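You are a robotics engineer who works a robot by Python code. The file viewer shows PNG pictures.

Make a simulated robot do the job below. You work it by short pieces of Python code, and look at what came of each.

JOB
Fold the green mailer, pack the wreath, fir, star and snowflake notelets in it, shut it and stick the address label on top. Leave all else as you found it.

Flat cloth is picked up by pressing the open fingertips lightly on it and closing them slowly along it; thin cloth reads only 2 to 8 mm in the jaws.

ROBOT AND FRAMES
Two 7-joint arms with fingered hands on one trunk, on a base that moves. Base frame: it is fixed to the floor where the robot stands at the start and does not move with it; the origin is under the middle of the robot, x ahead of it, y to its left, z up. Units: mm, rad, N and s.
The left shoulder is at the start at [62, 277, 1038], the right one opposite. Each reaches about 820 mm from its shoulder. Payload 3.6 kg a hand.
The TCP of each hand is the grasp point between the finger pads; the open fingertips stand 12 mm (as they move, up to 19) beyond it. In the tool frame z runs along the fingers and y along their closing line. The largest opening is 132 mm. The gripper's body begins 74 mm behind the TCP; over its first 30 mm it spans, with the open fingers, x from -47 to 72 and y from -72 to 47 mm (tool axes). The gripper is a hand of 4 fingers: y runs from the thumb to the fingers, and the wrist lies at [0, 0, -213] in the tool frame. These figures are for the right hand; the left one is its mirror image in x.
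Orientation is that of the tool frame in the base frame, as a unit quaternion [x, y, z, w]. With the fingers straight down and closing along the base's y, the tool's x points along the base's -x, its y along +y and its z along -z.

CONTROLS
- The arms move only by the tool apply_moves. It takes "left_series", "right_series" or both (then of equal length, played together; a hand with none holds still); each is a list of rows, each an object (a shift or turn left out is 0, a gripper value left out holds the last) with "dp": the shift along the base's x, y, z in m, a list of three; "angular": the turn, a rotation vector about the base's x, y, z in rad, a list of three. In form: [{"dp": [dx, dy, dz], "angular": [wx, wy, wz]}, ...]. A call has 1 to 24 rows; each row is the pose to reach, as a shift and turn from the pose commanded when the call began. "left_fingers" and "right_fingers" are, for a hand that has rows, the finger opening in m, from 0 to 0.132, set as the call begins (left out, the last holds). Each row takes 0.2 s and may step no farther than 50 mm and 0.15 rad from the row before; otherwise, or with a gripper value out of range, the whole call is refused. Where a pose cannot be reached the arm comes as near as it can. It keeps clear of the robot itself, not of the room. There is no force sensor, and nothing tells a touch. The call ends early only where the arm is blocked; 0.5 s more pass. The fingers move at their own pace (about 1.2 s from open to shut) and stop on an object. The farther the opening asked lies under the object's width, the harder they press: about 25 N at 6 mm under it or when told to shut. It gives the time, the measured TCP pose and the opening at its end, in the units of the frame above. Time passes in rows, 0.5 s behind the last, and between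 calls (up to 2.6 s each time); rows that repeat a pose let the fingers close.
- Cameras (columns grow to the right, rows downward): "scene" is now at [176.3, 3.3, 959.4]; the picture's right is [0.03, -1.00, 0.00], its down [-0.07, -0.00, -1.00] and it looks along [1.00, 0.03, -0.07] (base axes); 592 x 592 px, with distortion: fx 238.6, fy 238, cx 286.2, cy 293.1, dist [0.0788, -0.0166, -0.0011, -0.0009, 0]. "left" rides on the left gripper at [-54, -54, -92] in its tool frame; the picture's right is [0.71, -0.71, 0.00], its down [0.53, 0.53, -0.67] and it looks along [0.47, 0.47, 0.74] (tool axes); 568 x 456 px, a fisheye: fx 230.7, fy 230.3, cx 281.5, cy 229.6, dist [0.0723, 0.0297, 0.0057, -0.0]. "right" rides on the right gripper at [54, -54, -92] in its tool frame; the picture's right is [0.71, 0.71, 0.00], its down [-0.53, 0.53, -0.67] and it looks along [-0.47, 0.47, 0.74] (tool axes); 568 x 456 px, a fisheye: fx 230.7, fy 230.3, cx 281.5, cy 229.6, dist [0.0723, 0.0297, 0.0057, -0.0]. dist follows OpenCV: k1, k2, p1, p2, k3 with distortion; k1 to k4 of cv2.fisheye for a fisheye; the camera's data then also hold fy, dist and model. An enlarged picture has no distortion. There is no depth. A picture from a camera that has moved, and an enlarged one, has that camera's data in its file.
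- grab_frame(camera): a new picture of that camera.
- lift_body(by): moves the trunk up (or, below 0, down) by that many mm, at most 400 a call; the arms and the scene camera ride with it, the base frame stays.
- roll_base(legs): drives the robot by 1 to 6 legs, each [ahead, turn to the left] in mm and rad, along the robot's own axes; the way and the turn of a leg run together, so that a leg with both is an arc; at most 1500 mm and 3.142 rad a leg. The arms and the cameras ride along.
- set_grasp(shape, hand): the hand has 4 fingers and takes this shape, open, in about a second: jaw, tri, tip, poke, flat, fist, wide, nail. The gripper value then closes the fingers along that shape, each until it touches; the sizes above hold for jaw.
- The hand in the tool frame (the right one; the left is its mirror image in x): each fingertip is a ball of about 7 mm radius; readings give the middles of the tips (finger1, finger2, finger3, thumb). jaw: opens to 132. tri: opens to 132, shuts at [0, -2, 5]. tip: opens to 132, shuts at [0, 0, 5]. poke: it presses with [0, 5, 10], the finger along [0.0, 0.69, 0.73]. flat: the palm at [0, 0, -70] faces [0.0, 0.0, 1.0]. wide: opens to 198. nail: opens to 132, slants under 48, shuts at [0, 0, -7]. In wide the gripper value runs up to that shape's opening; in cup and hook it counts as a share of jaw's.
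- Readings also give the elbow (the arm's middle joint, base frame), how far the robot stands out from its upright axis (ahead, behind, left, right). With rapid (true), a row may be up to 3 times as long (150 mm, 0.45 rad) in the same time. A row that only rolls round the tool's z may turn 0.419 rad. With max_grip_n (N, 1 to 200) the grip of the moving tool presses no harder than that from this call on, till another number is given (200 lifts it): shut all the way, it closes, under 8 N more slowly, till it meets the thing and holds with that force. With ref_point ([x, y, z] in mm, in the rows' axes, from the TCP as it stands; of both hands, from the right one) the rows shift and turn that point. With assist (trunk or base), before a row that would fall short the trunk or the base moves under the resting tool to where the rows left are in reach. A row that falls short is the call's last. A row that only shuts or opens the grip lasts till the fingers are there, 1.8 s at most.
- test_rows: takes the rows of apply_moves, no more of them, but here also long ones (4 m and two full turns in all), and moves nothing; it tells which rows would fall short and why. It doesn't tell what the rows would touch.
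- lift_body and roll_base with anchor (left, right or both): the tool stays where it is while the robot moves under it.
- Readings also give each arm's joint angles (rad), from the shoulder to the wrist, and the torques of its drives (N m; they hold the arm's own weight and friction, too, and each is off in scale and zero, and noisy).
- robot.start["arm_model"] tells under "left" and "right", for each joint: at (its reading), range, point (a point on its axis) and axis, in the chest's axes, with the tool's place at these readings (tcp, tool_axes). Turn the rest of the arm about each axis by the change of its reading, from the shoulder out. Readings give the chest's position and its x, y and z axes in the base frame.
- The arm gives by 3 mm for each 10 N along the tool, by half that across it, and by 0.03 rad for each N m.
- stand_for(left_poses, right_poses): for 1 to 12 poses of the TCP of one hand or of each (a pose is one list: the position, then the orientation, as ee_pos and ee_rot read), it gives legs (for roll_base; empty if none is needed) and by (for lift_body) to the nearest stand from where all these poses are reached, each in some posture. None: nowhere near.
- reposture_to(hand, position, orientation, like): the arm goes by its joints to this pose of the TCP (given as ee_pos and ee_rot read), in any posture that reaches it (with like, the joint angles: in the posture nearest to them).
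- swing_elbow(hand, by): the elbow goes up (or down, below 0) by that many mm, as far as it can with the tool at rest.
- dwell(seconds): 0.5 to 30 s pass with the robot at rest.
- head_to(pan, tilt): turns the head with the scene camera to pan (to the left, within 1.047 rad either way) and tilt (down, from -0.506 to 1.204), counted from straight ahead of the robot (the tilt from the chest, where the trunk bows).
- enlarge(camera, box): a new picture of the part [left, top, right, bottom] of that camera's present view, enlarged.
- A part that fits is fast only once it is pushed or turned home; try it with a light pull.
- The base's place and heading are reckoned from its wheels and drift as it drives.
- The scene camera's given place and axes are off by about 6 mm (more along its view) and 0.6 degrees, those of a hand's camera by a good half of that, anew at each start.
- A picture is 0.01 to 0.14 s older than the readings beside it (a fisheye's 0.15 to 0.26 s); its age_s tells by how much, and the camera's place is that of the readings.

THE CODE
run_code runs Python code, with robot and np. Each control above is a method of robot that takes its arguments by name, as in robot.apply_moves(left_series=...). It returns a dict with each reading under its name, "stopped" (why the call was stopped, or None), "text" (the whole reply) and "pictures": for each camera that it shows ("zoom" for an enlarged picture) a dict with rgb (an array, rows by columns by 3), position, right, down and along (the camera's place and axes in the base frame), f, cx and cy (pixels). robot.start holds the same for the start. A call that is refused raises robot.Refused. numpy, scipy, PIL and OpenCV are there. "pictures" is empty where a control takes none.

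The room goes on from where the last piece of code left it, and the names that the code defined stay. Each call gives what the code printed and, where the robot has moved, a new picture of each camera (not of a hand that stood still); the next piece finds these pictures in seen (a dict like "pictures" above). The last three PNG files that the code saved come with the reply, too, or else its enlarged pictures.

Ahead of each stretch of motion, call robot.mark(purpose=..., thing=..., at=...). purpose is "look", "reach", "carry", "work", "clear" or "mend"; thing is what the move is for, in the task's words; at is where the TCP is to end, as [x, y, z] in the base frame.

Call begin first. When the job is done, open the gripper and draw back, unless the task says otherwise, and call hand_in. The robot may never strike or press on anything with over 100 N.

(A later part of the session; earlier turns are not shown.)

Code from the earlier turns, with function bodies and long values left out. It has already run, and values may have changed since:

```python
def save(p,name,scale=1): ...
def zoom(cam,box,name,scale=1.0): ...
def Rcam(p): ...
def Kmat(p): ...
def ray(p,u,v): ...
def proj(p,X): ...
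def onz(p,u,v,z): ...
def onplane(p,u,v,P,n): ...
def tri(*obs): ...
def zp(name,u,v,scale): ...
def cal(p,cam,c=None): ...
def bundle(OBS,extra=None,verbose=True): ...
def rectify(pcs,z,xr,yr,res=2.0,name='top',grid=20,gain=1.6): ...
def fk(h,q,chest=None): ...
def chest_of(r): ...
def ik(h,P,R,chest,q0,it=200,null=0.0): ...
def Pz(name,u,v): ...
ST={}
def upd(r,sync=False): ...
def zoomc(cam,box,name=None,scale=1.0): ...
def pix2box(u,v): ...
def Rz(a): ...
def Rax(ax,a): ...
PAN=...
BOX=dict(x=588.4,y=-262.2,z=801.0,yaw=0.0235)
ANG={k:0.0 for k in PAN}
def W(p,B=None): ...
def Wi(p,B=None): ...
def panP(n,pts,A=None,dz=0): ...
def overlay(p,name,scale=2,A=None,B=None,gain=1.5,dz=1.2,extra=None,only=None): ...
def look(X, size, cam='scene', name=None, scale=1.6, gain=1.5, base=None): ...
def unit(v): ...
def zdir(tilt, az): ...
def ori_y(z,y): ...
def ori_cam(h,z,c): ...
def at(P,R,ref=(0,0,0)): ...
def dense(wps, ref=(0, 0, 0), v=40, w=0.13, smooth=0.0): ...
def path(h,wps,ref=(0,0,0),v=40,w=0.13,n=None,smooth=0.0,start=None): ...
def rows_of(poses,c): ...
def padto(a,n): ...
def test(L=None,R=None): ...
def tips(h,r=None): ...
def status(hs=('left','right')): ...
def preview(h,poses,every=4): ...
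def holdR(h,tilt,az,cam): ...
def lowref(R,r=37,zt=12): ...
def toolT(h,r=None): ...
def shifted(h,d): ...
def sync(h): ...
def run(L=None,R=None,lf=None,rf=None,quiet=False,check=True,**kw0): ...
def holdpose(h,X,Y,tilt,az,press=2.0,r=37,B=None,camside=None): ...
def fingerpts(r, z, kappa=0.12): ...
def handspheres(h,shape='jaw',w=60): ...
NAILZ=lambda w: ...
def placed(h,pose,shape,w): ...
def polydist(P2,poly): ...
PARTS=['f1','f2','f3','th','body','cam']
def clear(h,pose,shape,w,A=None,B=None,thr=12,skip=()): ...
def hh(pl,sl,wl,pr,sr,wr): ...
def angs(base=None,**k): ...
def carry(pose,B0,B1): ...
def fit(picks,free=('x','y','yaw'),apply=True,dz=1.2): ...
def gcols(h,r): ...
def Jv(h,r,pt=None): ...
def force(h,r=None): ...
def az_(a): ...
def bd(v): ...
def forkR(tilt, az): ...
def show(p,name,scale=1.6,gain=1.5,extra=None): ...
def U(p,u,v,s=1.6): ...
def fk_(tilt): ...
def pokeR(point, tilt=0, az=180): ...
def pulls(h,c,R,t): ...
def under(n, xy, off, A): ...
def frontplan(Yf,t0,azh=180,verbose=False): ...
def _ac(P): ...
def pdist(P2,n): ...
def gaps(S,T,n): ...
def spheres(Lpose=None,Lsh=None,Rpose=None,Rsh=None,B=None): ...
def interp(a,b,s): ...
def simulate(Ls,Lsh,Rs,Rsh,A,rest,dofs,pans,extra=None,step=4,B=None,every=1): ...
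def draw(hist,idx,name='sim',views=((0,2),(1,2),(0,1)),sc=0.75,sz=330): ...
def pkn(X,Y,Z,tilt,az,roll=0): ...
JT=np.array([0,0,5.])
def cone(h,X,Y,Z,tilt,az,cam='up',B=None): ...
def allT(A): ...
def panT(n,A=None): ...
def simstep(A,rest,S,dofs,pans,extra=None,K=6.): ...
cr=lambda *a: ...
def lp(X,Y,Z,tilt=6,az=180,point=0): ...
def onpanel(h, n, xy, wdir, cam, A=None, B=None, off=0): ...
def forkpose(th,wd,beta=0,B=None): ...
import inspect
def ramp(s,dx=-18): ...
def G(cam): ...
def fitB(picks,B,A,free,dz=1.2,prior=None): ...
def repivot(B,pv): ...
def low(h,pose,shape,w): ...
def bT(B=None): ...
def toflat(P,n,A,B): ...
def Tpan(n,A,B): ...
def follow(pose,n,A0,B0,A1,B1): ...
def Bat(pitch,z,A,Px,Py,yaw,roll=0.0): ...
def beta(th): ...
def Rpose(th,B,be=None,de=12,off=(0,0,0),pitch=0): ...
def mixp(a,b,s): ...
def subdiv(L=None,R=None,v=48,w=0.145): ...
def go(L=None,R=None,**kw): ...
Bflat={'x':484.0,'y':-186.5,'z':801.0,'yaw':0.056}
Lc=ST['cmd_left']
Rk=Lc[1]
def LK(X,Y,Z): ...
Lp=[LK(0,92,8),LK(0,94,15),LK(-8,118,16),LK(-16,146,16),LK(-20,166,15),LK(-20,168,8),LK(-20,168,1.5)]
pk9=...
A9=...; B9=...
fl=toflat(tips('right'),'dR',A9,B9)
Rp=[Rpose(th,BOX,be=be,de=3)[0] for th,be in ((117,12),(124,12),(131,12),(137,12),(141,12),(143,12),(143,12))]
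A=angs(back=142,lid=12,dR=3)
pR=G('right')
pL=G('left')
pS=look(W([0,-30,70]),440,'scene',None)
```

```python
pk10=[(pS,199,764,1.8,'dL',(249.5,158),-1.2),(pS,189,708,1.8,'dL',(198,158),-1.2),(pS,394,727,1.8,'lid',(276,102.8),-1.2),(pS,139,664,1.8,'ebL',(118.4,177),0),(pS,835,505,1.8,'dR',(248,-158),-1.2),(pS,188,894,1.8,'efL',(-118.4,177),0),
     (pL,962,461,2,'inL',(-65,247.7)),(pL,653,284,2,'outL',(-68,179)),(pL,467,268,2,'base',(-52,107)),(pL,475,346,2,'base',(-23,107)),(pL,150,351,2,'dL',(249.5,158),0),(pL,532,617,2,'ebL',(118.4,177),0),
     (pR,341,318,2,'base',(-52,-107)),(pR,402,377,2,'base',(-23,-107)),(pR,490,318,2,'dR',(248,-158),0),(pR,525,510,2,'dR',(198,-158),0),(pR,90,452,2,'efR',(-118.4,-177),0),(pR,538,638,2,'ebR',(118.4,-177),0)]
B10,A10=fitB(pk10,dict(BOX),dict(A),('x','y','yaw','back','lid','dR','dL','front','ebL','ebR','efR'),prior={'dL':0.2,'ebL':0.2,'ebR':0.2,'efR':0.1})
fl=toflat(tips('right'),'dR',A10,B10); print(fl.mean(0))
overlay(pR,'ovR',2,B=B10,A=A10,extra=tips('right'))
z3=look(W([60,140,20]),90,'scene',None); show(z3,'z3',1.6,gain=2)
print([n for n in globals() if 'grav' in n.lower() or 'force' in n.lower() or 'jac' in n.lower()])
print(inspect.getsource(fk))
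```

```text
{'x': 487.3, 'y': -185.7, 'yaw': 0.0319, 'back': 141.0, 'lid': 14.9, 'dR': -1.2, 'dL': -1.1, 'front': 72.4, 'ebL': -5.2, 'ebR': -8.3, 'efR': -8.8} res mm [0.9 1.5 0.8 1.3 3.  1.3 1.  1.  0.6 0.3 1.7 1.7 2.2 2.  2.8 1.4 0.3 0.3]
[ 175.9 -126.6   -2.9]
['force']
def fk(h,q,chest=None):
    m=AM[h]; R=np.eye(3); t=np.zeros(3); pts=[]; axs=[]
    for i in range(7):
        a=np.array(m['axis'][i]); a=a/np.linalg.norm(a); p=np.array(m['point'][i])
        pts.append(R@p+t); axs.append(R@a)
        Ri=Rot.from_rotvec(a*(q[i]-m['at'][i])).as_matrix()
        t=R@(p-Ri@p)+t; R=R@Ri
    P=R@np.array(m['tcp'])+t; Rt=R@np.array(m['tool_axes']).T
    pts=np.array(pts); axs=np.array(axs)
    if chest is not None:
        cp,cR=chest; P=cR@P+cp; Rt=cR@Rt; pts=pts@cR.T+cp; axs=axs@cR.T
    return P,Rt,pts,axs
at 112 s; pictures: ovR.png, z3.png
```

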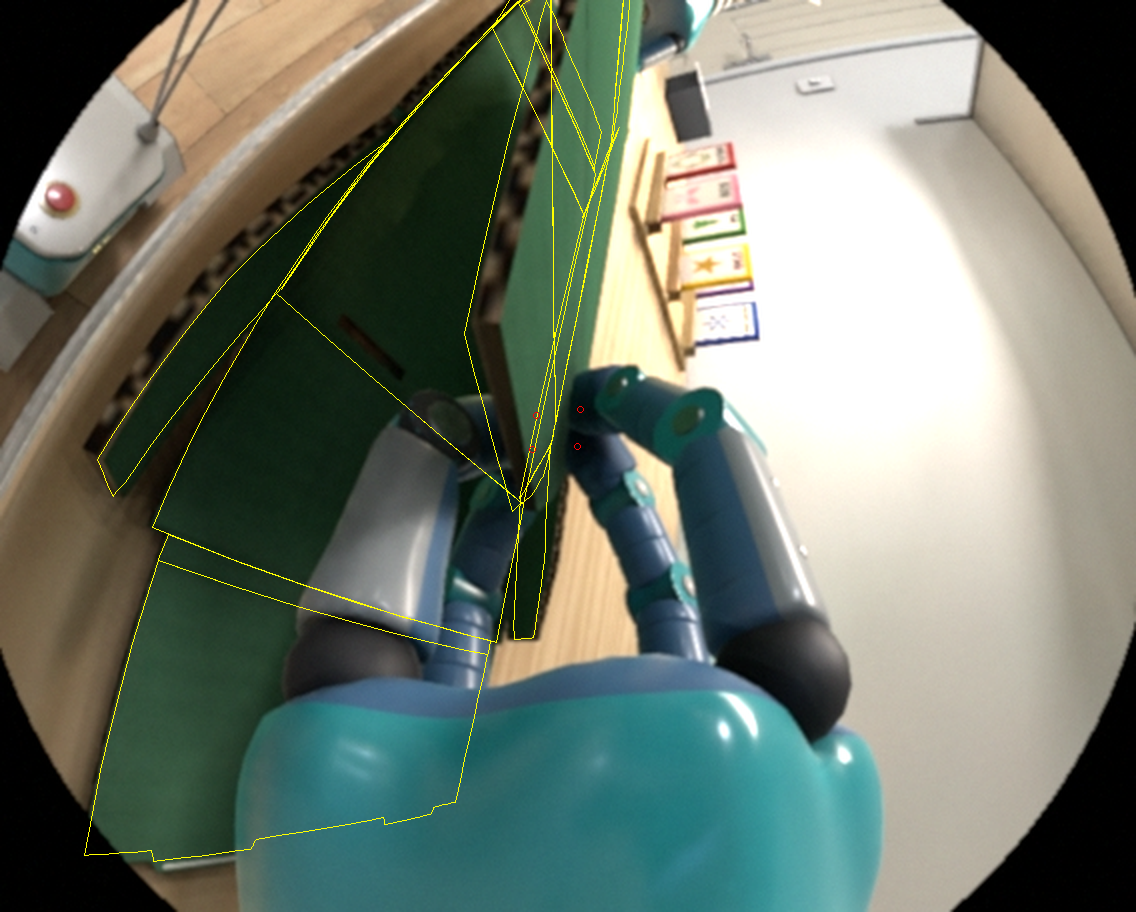

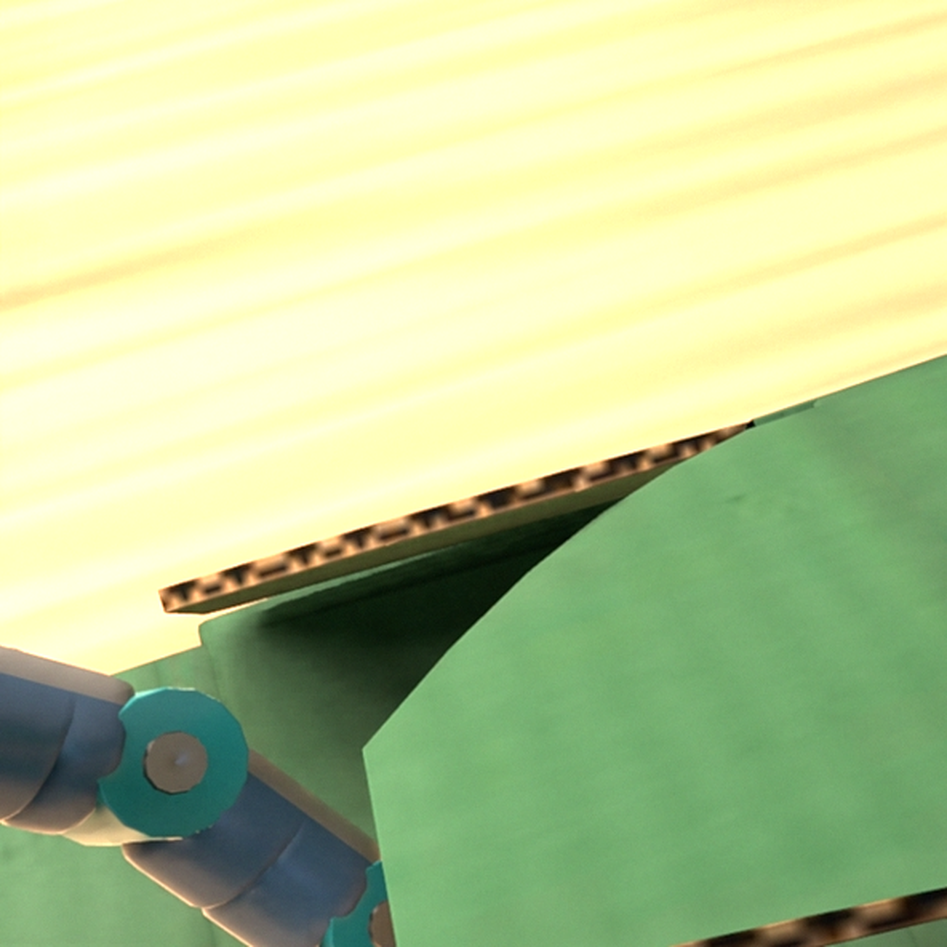

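```python
BOX.update(x=488.0,y=-185.8,yaw=0.035); ANG.update(front=72.0,efL=-6.0,efR=-8.0,ebL=-4.0,ebR=-6.0)
Rp=[Rpose(th,BOX,be=be,de=2)[0] for th,be in ((136,12),(128,11),(120,10),(112,9),(104,8),(96,7),(88,6),(81,5))]
r=go(R=Rp)
A=angs(back=81,lid=5,dR=2)
pR=G('right'); overlay(pR,'ovR',2,A=A,extra=tips('right'))
pS=look(W([20,-30,70]),440,'scene',None); overlay(pS,'ovS',1.8,A=A)
```

```text
14 rows: every row is in reach
right pos [575.2, -313.0, 905.2] err [-0.2  0.6 -0.3] rot err [-0.003, 0.001, 0.0] w 3.8 elbow [246.1, -529.1, 1027.5] 
   q [0.36, 0.983, -0.401, 1.37, 2.304, -1.185, 0.86] tau [11.83, 10.62, 6.5, 0.6, 1.03, 0.1, -0.12] 
   tips tool [[9.3, -0.4, 5.1], [0.5, 7.0, 3.8], [-7.8, 0.1, 3.5], [0.5, -6.1, 4.9]] 
   tips box [[91.0, -125.2, 108.6], [88.0, -129.5, 98.3], [77.4, -127.2, 98.2], [80.7, -123.2, 107.3]]
t 116.4 chest [108.4, 1.2, 1183.6] stopped None
at 116 s; pictures: scene, right, ovR.png, ovS.png
```

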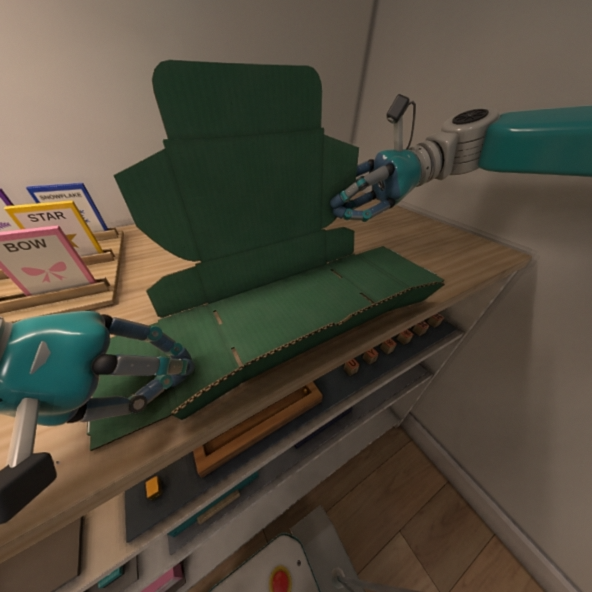

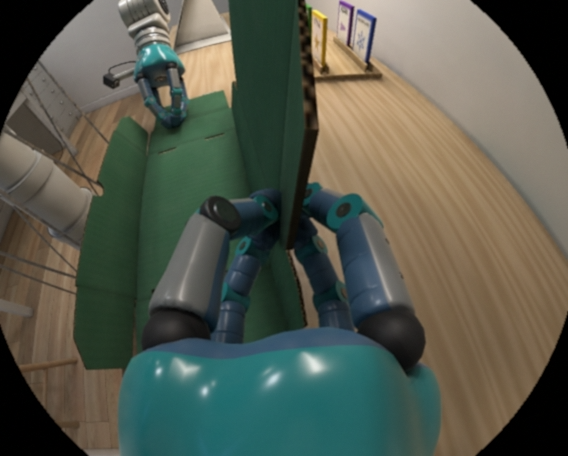

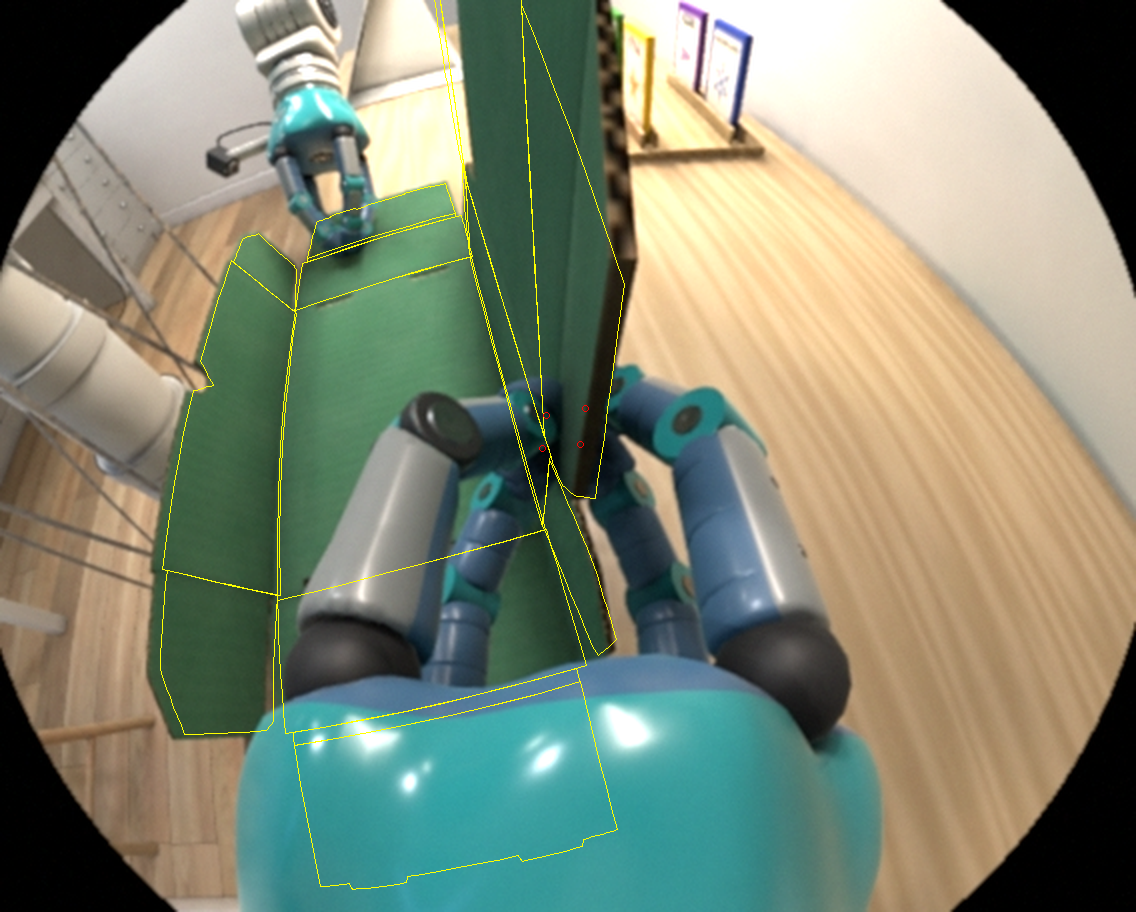

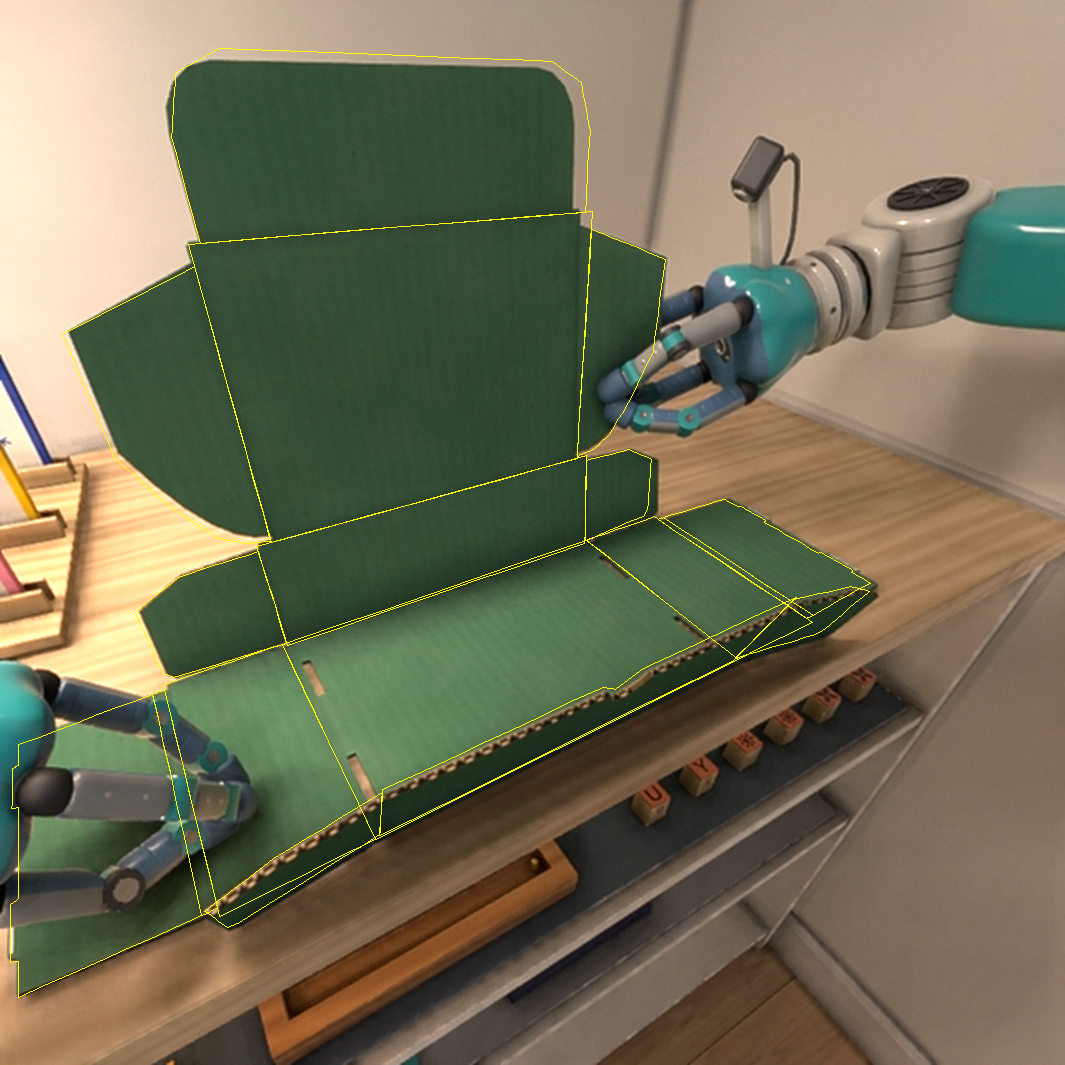

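```python
def pandist(h,pose,shape,w,n,A,B=None):
    S=placed(h,pose,shape,w); Pb=Wi(S[:,:3],B); R,t=panT(n,A); Pl=(Pb-t)@R
    d=np.hypot(polydist(Pl[:,:2],PAN[n][3]),Pl[:,2])-S[:,3]-1.3; i=d.argmin(); return d[i],PARTS[int(S[i,4])],Pl[i]
def pushang(h,pose,n,A,B,a0,shape='jaw',w=0,soft=1.0):
    a=a0
    while a<179 and pandist(h,pose,shape,w,n,dict(A,**{n:a}),B)[0]<-soft: a+=1
    return a
def earpose(h,n,e,wd,A,B,r=46,hgt=27,off=12,cam=(0,0,1)):
    sx=1 if n[1]=='b' else -1; sy=1 if n[2]=='L' else -1
    P=W(under(n,(sx*(72+hgt),sy*(110.5+r)),off,dict(A,**{n:e})),B); Rb=bT(B)[0]
    return at(P,ori_cam(h,-Rb@unit(wd),Rb@np.array(cam,float)),JT)
def earway(h,n,A,B,E=(-22,5,30,55,80,105,125,143),x0=0.22,x1=-0.42,el=0.55,cam=(0,0,1)):
    sx=1 if n[1]=='b' else -1; sy=1 if n[2]=='L' else -1; out=[]
    for e in E:
        s=np.clip((e+10)/155,0,1); x=x0+(x1-x0)*s; z=el+0.08*s; out.append(earpose(h,n,e,(sx*x,sy*np.sqrt(1-x*x-z*z),z),A,B,cam=cam))
    return out
BN=dict(BOX,x=BOX['x']-56,y=BOX['y']-2); AN=angs(back=74,lid=0,dR=0)
for n in ('ebR','efR'):
    a=-6; AA=dict(AN,**({'ebR':78} if n=='efR' else {}))
    way=earway('right',n,AA,BN)
    for q in way:
        a=pushang('right',q,n,AA,BN,a); d=pandist('right',q,'jaw',0,n,dict(AA,**{n:a}),BN)
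        print(n,Wi(q[0]+q[1]@JT,BN).round(),'ear',a,d[1],d[2].round(),{k:v for k,v in clear('right',q,'jaw',0,A=dict(AA,**{n:a}),B=BN,thr=10).items() if not k.startswith(n)})
    preview('right',way,3)
```

```text
ebR [ 107. -149.   18.] ear 5 th [ 126. -165.   -8.] {}
ebR [  87. -157.   24.] ear 22 th [ 122. -171.   -8.] {}
ebR [  67. -156.   29.] ear 41 th [ 121. -177.   -8.] {}
ebR [  50. -147.   34.] ear 59 th [ 118. -177.   -8.] {}
ebR [  38. -130.   38.] ear 81 th [ 102. -161.   -8.] {}
ebR [  34. -110.   39.] ear 104 th [ 102. -162.   -8.] {}
ebR [ 37. -94.  38.] ear 124 f1 [ 104. -153.   -8.] {}
ebR [ 44. -81.  36.] ear 142 f1 [ 104. -154.   -8.] {}
0 tcp [ 545. -337.  822.] q [0.66, 0.84, -0.66, 0.88, 2.04, -1.66, 0.38] elbow [ 325. -479. 1032.] wrist [ 598. -506.  939.] err 0.0 0.0
3 tcp [ 487. -337.  838.] q [0.24, 1.11, -0.49, 1.53, 2.12, -1.21, 0.73] elbow [ 208. -552. 1046.] wrist [ 483. -510.  963.] err 0.0 0.0
6 tcp [ 470. -284.  842.] q [0.06, 1.24, -0.54, 1.98, 1.85, -0.62, 1.29] elbow [ 165. -571. 1070.] wrist [ 404. -437.  974.] err 0.0 0.0
7 tcp [ 476. -271.  840.] q [0.11, 1.26, -0.64, 2.05, 1.61, -0.47, 1.6] elbow [ 173. -572. 1075.] wrist [ 394. -414.  974.] err 0.0 0.0
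efR [-107. -149.   17.] ear 7 f1 [-129. -168.   -6.] {}
efR [ -88. -157.   23.] ear 23 f1 [-125. -175.   -6.] {}
efR [ -68. -156.   30.] ear 41 f1 [-121. -178.   -8.] {}
efR [ -51. -147.   35.] ear 60 f1 [-113. -173.   -9.] {}
efR [ -39. -130.   39.] ear 81 f1 [-101. -161.   -8.] {}
efR [ -35. -110.   40.] ear 104 f1 [-102. -162.   -8.] {}
efR [-38. -94.  39.] ear 123 th [-104. -154.   -8.] {'ebR:f2': 1.9}
efR [-45. -81.  37.] ear 142 th [-104. -154.   -8.] {'ebR:f2': -1.5, 'ebR:body': 5.9}
0 tcp [ 329. -344.  821.] q [-0.52, 1.24, -0.18, 1.96, 2.22, -0.86, 0.58] elbow [  49. -571. 1092.] wrist [ 288. -517.  938.] err 0.0 0.0
3 tcp [ 386. -340.  839.] q [-0.06, 1.24, -0.38, 1.78, 2.15, -1.19, 0.63] elbow [ 142. -573. 1072.] wrist [ 403. -512.  963.] err 0.0 0.0
6 tcp [ 399. -286.  844.] q [0.29, 1.11, -0.59, 1.75, 1.99, -1.43, 0.65] elbow [ 219. -548. 1045.] wrist [ 476. -435.  975.] err 0.0 0.0
7 tcp [ 392. -274.  841.] q [0.34, 1.07, -0.64, 1.76, 1.95, -1.48, 0.63] elbow [ 234. -540. 1039.] wrist [ 485. -411.  975.] err 0.0 0.0
at 116 s; pictures: none, as the robot has not moved
```

```python
AN=angs(back=75,lid=0,dR=0)
for X in (-35,-40,-45,-50):
    q=cone('left',X,-40,20,42,95,'ccw'); print(X,pandist('left',q,'jaw',0,'front',AN),clear('left',q,'jaw',0,A=AN,thr=8))
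R0=ST['cmd_right']
ra=(R0[0]+bd([5,0,0]),R0[1]); rb=(R0[0]+bd([9,-8,1]),R0[1]); rc=(R0[0]+bd([6,-48,4]),R0[1])
rw=at(W([112,-205,48],BN),ori_cam('right',-bd(unit([0.0,-0.84,0.54])),[0,0,1]),JT)
Rp=[ra,rb]+path('right',[rc,rw],start=rb,v=18,smooth=0.4)
for q in Rp: print(Wi(q[0]+q[1]@JT).round(),clear('right',q,'jaw',24,A=AN,thr=8))
```

```text
-35 (np.float64(7.1248466678502504), 'th', array([-98.6,   1.3,  16.9])) {'front:th': 7.1}
-40 (np.float64(2.3695640863744982), 'th', array([-100.1,    1.3,   12.2])) {'front:th': 2.4}
-45 (np.float64(-2.385718495101309), 'th', array([-101.7,    1.3,    7.4])) {'front:th': -2.4, 'front:body': 4.4}
-50 (np.float64(-7.141001076577063), 'th', array([-103.2,    1.3,    2.7])) {'front:f1': 6.5, 'front:th': -7.1, 'front:body': 0.3}
[  89. -126.  103.] {'dR:f1': -7.3, 'dR:f2': -4.6}
[  93. -134.  104.] {'dR:f1': -3.7, 'dR:f2': -1.0}
[  92. -150.  105.] {'dR:f1': -5.1, 'dR:f2': 6.4}
[  91. -166.  106.] {'dR:f1': 0.3}
[  86. -178.  100.] {}
[  79. -184.   87.] {}
[  71. -191.   74.] {}
[  64. -198.   61.] {}
[  56. -205.   48.] {}
at 116 s; pictures: none, as the robot has not moved
```

```python
ra=(R0[0]+bd([8,0,-1]),R0[1]); rb=(R0[0]+bd([14,-8,-1]),R0[1]); rc=(R0[0]+bd([14,-50,2]),R0[1])
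R1=[ra,rb]+path('right',[rc],start=rb,v=16)
Lc=ST['cmd_left']
l1=shifted('left',[0,0,22]); l2=cone('left',-18,70,32,44,95,'ccw'); l3=cone('left',-28,-34,24,42,95,'ccw')
L1=[Lc]*3+path('left',[(l1[0],l1[1],22),l2,l3],v=42,smooth=0.4)
R1+=path('right',[rw],start=rc,v=22)
robot.mark(purpose='clear',thing='right dust flap of the green mailer',at=[float(x) for x in rw[0].round()])
print(len(L1),len(R1))
r=go(L=L1,R=R1,rf=24,quiet=True)
pS=look(W([20,-30,70]),440,'scene',None); overlay(pS,'ovS',1.8,A=AN)
pR=G('right'); overlay(pR,'ovR',2,A=AN,extra=tips('right'))
pL=G('left'); overlay(pL,'ovL',2,A=AN,extra=tips('left'))
status()
```

```text
9 9
9 rows: every row is in reach
left pos [461.9, -216.2, 830.0] err [1.1 1.2 1.3] rot err [0.001, 0.005, -0.002] w 0.0 elbow [425.8, 201.9, 1075.7] 
   q [1.265, 0.04, -1.555, 1.347, -2.089, 0.579, -2.084] tau [13.04, 0.81, 3.57, 0.84, -0.11, -0.55, 0.01] 
   tips tool [[-6.2, -0.5, 5.4], [-0.3, 5.6, 5.9], [6.0, -0.2, 4.5], [0.5, -4.0, 5.1]] 
   tips box [[-31.3, -36.5, 27.7], [-22.8, -36.2, 27.4], [-23.1, -28.9, 22.7], [-29.6, -30.7, 23.1]]
right pos [548.8, -393.3, 849.8] err [-2.5 -0.3 -1.9] rot err [-0.002, 0.0, -0.003] w 22.6 elbow [279.4, -525.3, 1041.5] 
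   q [0.504, 0.993, -0.501, 1.021, 2.131, -1.546, 0.534] tau [12.04, 12.56, 6.08, 0.75, 0.82, 0.03, -0.1] 
   tips tool [[19.1, -0.6, 5.0], [0.0, 18.2, 4.8], [-18.9, 0.2, 5.5], [-0.4, -19.0, 6.0]] 
   tips box [[66.6, -197.8, 57.8], [66.4, -212.5, 35.4], [40.3, -212.2, 34.5], [39.8, -197.3, 56.6]]
t 119.8 chest [110.8, -1.1, 1182.9] stopped None
at 120 s; pictures: scene, right, left, ovS.png, ovR.png, ovL.png
```

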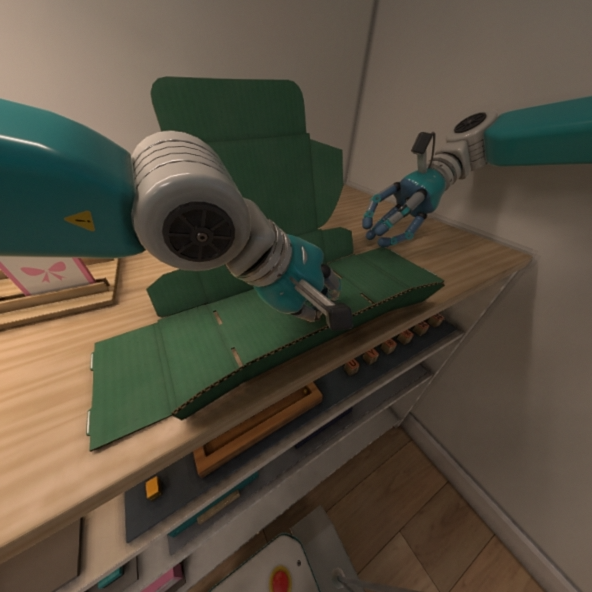

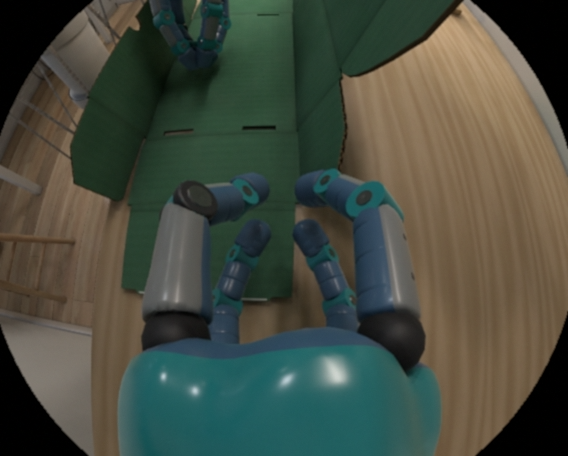

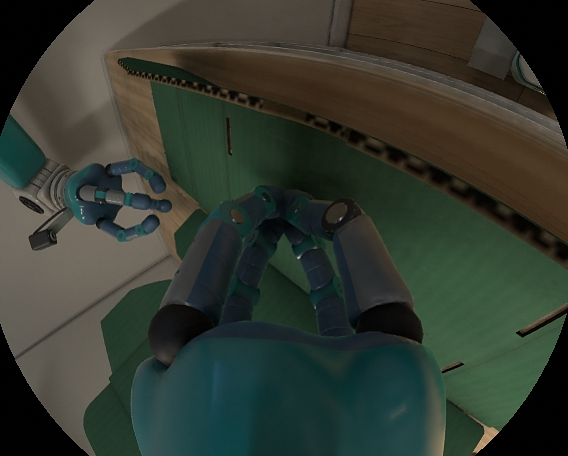

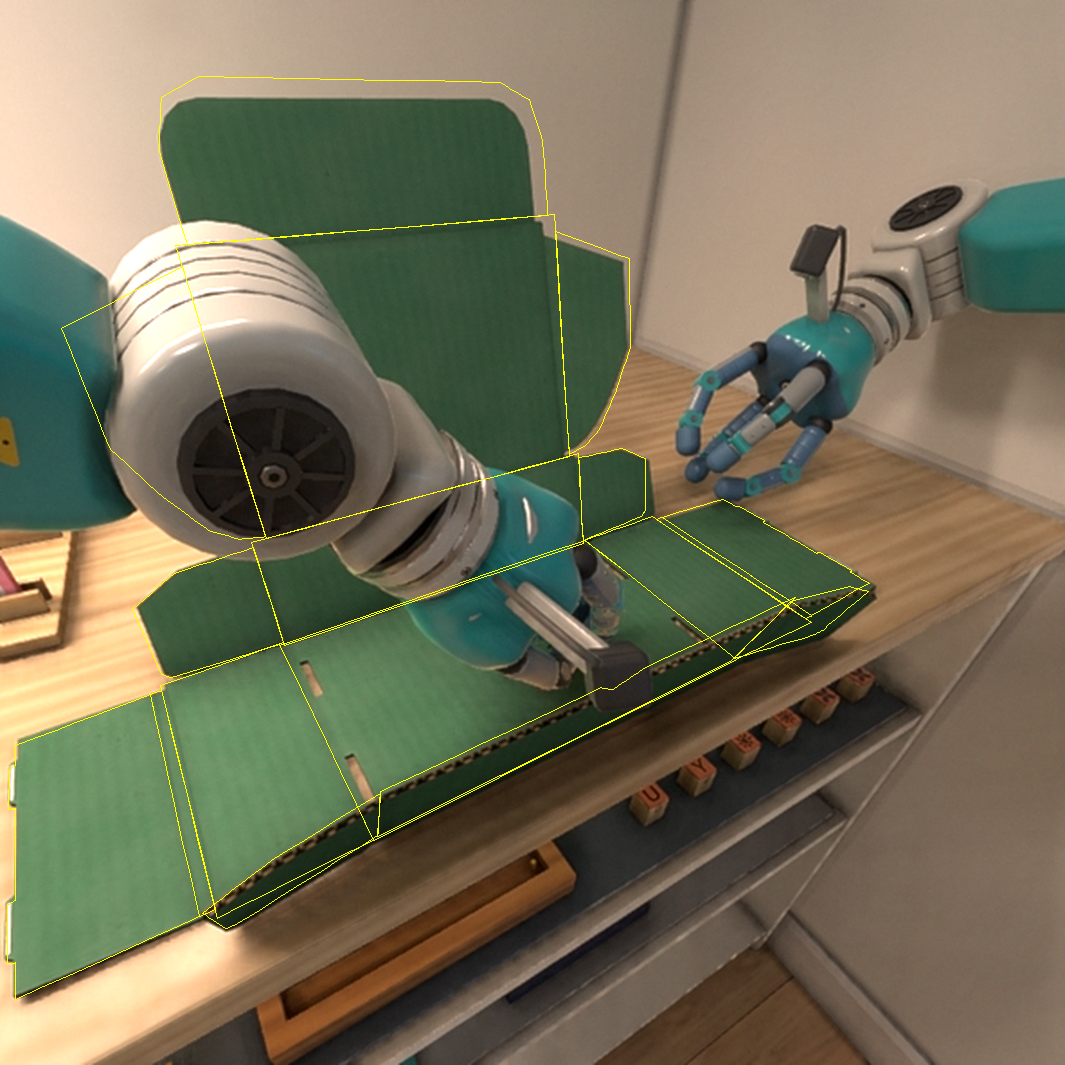

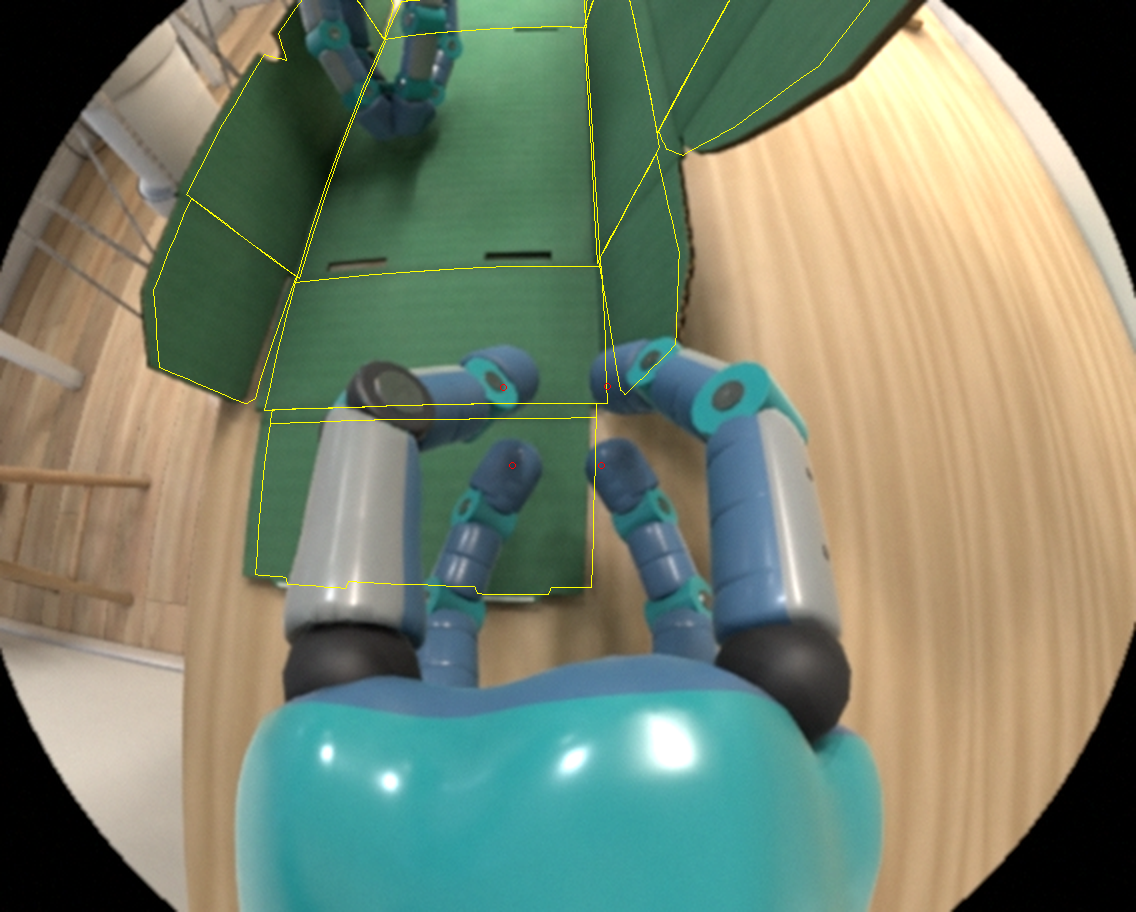

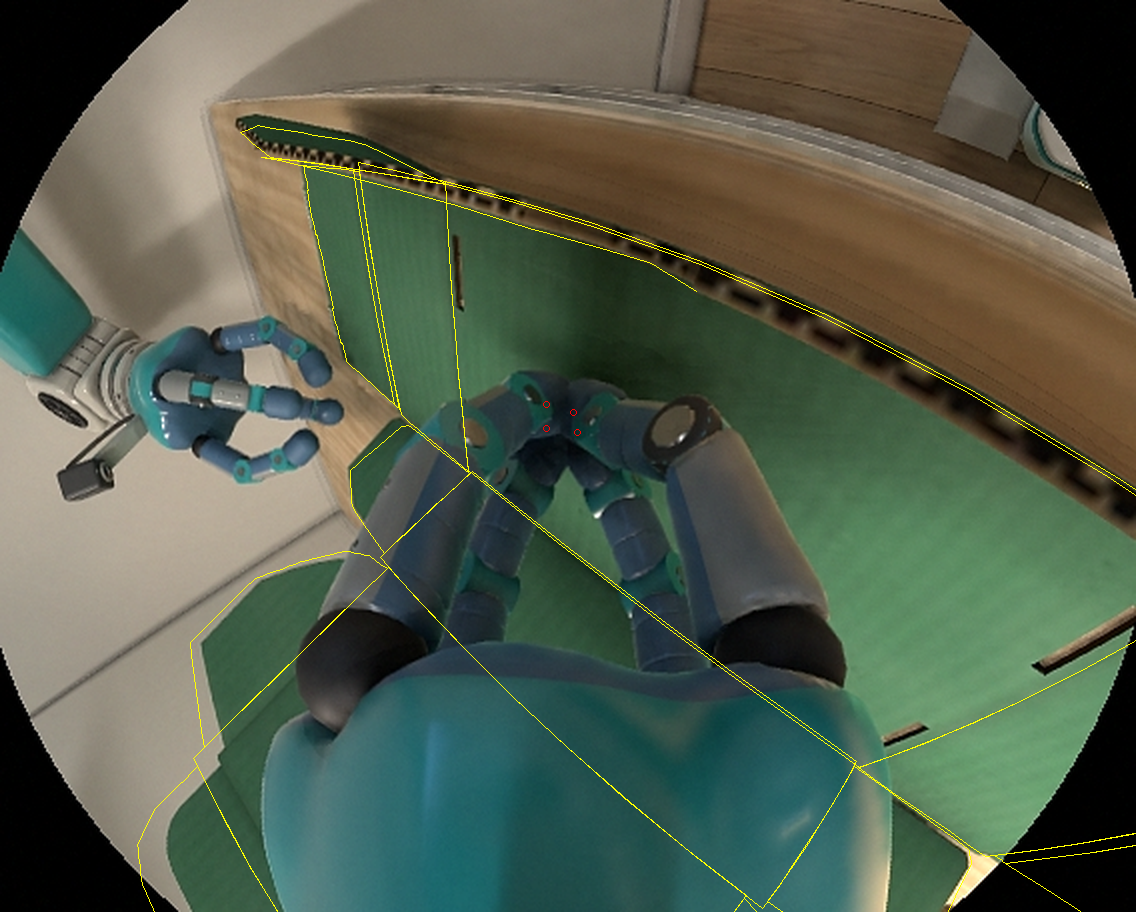

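```python
BOX.update(x=487.3,y=-186.0,yaw=0.041); ANG.update(front=70.0,back=70.5,lid=-1.0,ebR=-4.0,ebL=-3.0)
print([ (X,round(pandist('left',cone('left',X,-40,21,42,95,'ccw'),'jaw',0,'front',ANG)[0],1)) for X in (-43,-45,-47)])
BN=dict(BOX,x=BOX['x']-57*np.cos(BOX['yaw']),y=BOX['y']-57*np.sin(BOX['yaw']))
Ld=[cone('left',X,Y,Z,42,95,'ccw') for X,Y,Z in ((-40,-40,21),(-54,-40,21),(-72,-40,21),(-90,-40,21),(-100,-40,21),(-102,-40,21))]
Ld+=[cone('left',X,Y,Z,42,95,'ccw',B=BN) for X,Y,Z in ((-32,-30,23),(-8,-6,22),(7,10,17),(8,12,9),(8,12,0.5))]
robot.mark(purpose='work',thing='green mailer blank, drawn to the table edge and held',at=[float(x) for x in Ld[-1][0].round()])
r=go(L=Ld,R=[ST['cmd_right']],rf=0)
pS=look(W([20,-30,70],BN),480,'scene',None); overlay(pS,'ovS',1.8,B=BN)
pR=G('right'); overlay(pR,'ovR',2,B=BN,extra=tips('right'))
pL=G('left'); overlay(pL,'ovL',2,B=BN,extra=tips('left'))
```

```text
[(-43, np.float64(0.9)), (-45, np.float64(-1.0)), (-47, np.float64(-2.9))]
11 rows: every row is in reach
left pos [435.3, -173.9, 817.1] err [-2.1 -1.2 11.9] rot err [-0.012, 0.001, -0.003] w 0.0 elbow [427.2, 245.6, 1062.2] 
   q [1.187, 0.164, -1.585, 1.56, -2.307, 0.602, -1.915] tau [6.44, 1.22, -4.05, -2.01, 0.42, 1.82, 0.08] 
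   tips tool [[-6.2, -0.5, 5.4], [-0.3, 5.6, 5.9], [4.7, -0.5, 5.0], [0.5, -4.0, 5.1]] 
   tips box [[-55.6, 7.2, 14.9], [-47.1, 7.5, 14.6], [-48.5, 13.8, 9.9], [-53.8, 12.9, 10.2]]
right pos [550.4, -394.0, 851.1] err [-0.9 -1.  -0.6] rot err [-0.002, 0.0, -0.003] w 0.0 elbow [282.7, -519.1, 1044.0] 
   q [0.511, 0.99, -0.503, 1.004, 2.129, -1.552, 0.527] tau [12.7, 11.16, 5.75, 0.0, 0.71, -0.08, -0.1] 
   tips tool [[5.6, 0.6, 6.2], [0.0, 5.4, 4.9], [-6.0, -0.3, 6.0], [-0.5, -5.8, 5.6]] 
   tips box [[59.0, -203.3, 49.7], [58.4, -208.4, 44.2], [50.1, -207.5, 43.5], [50.1, -203.6, 50.2]]
t 123.0 chest [108.0, 0.6, 1182.5] stopped None
at 123 s; pictures: scene, right, left, ovS.png, ovR.png, ovL.png
```

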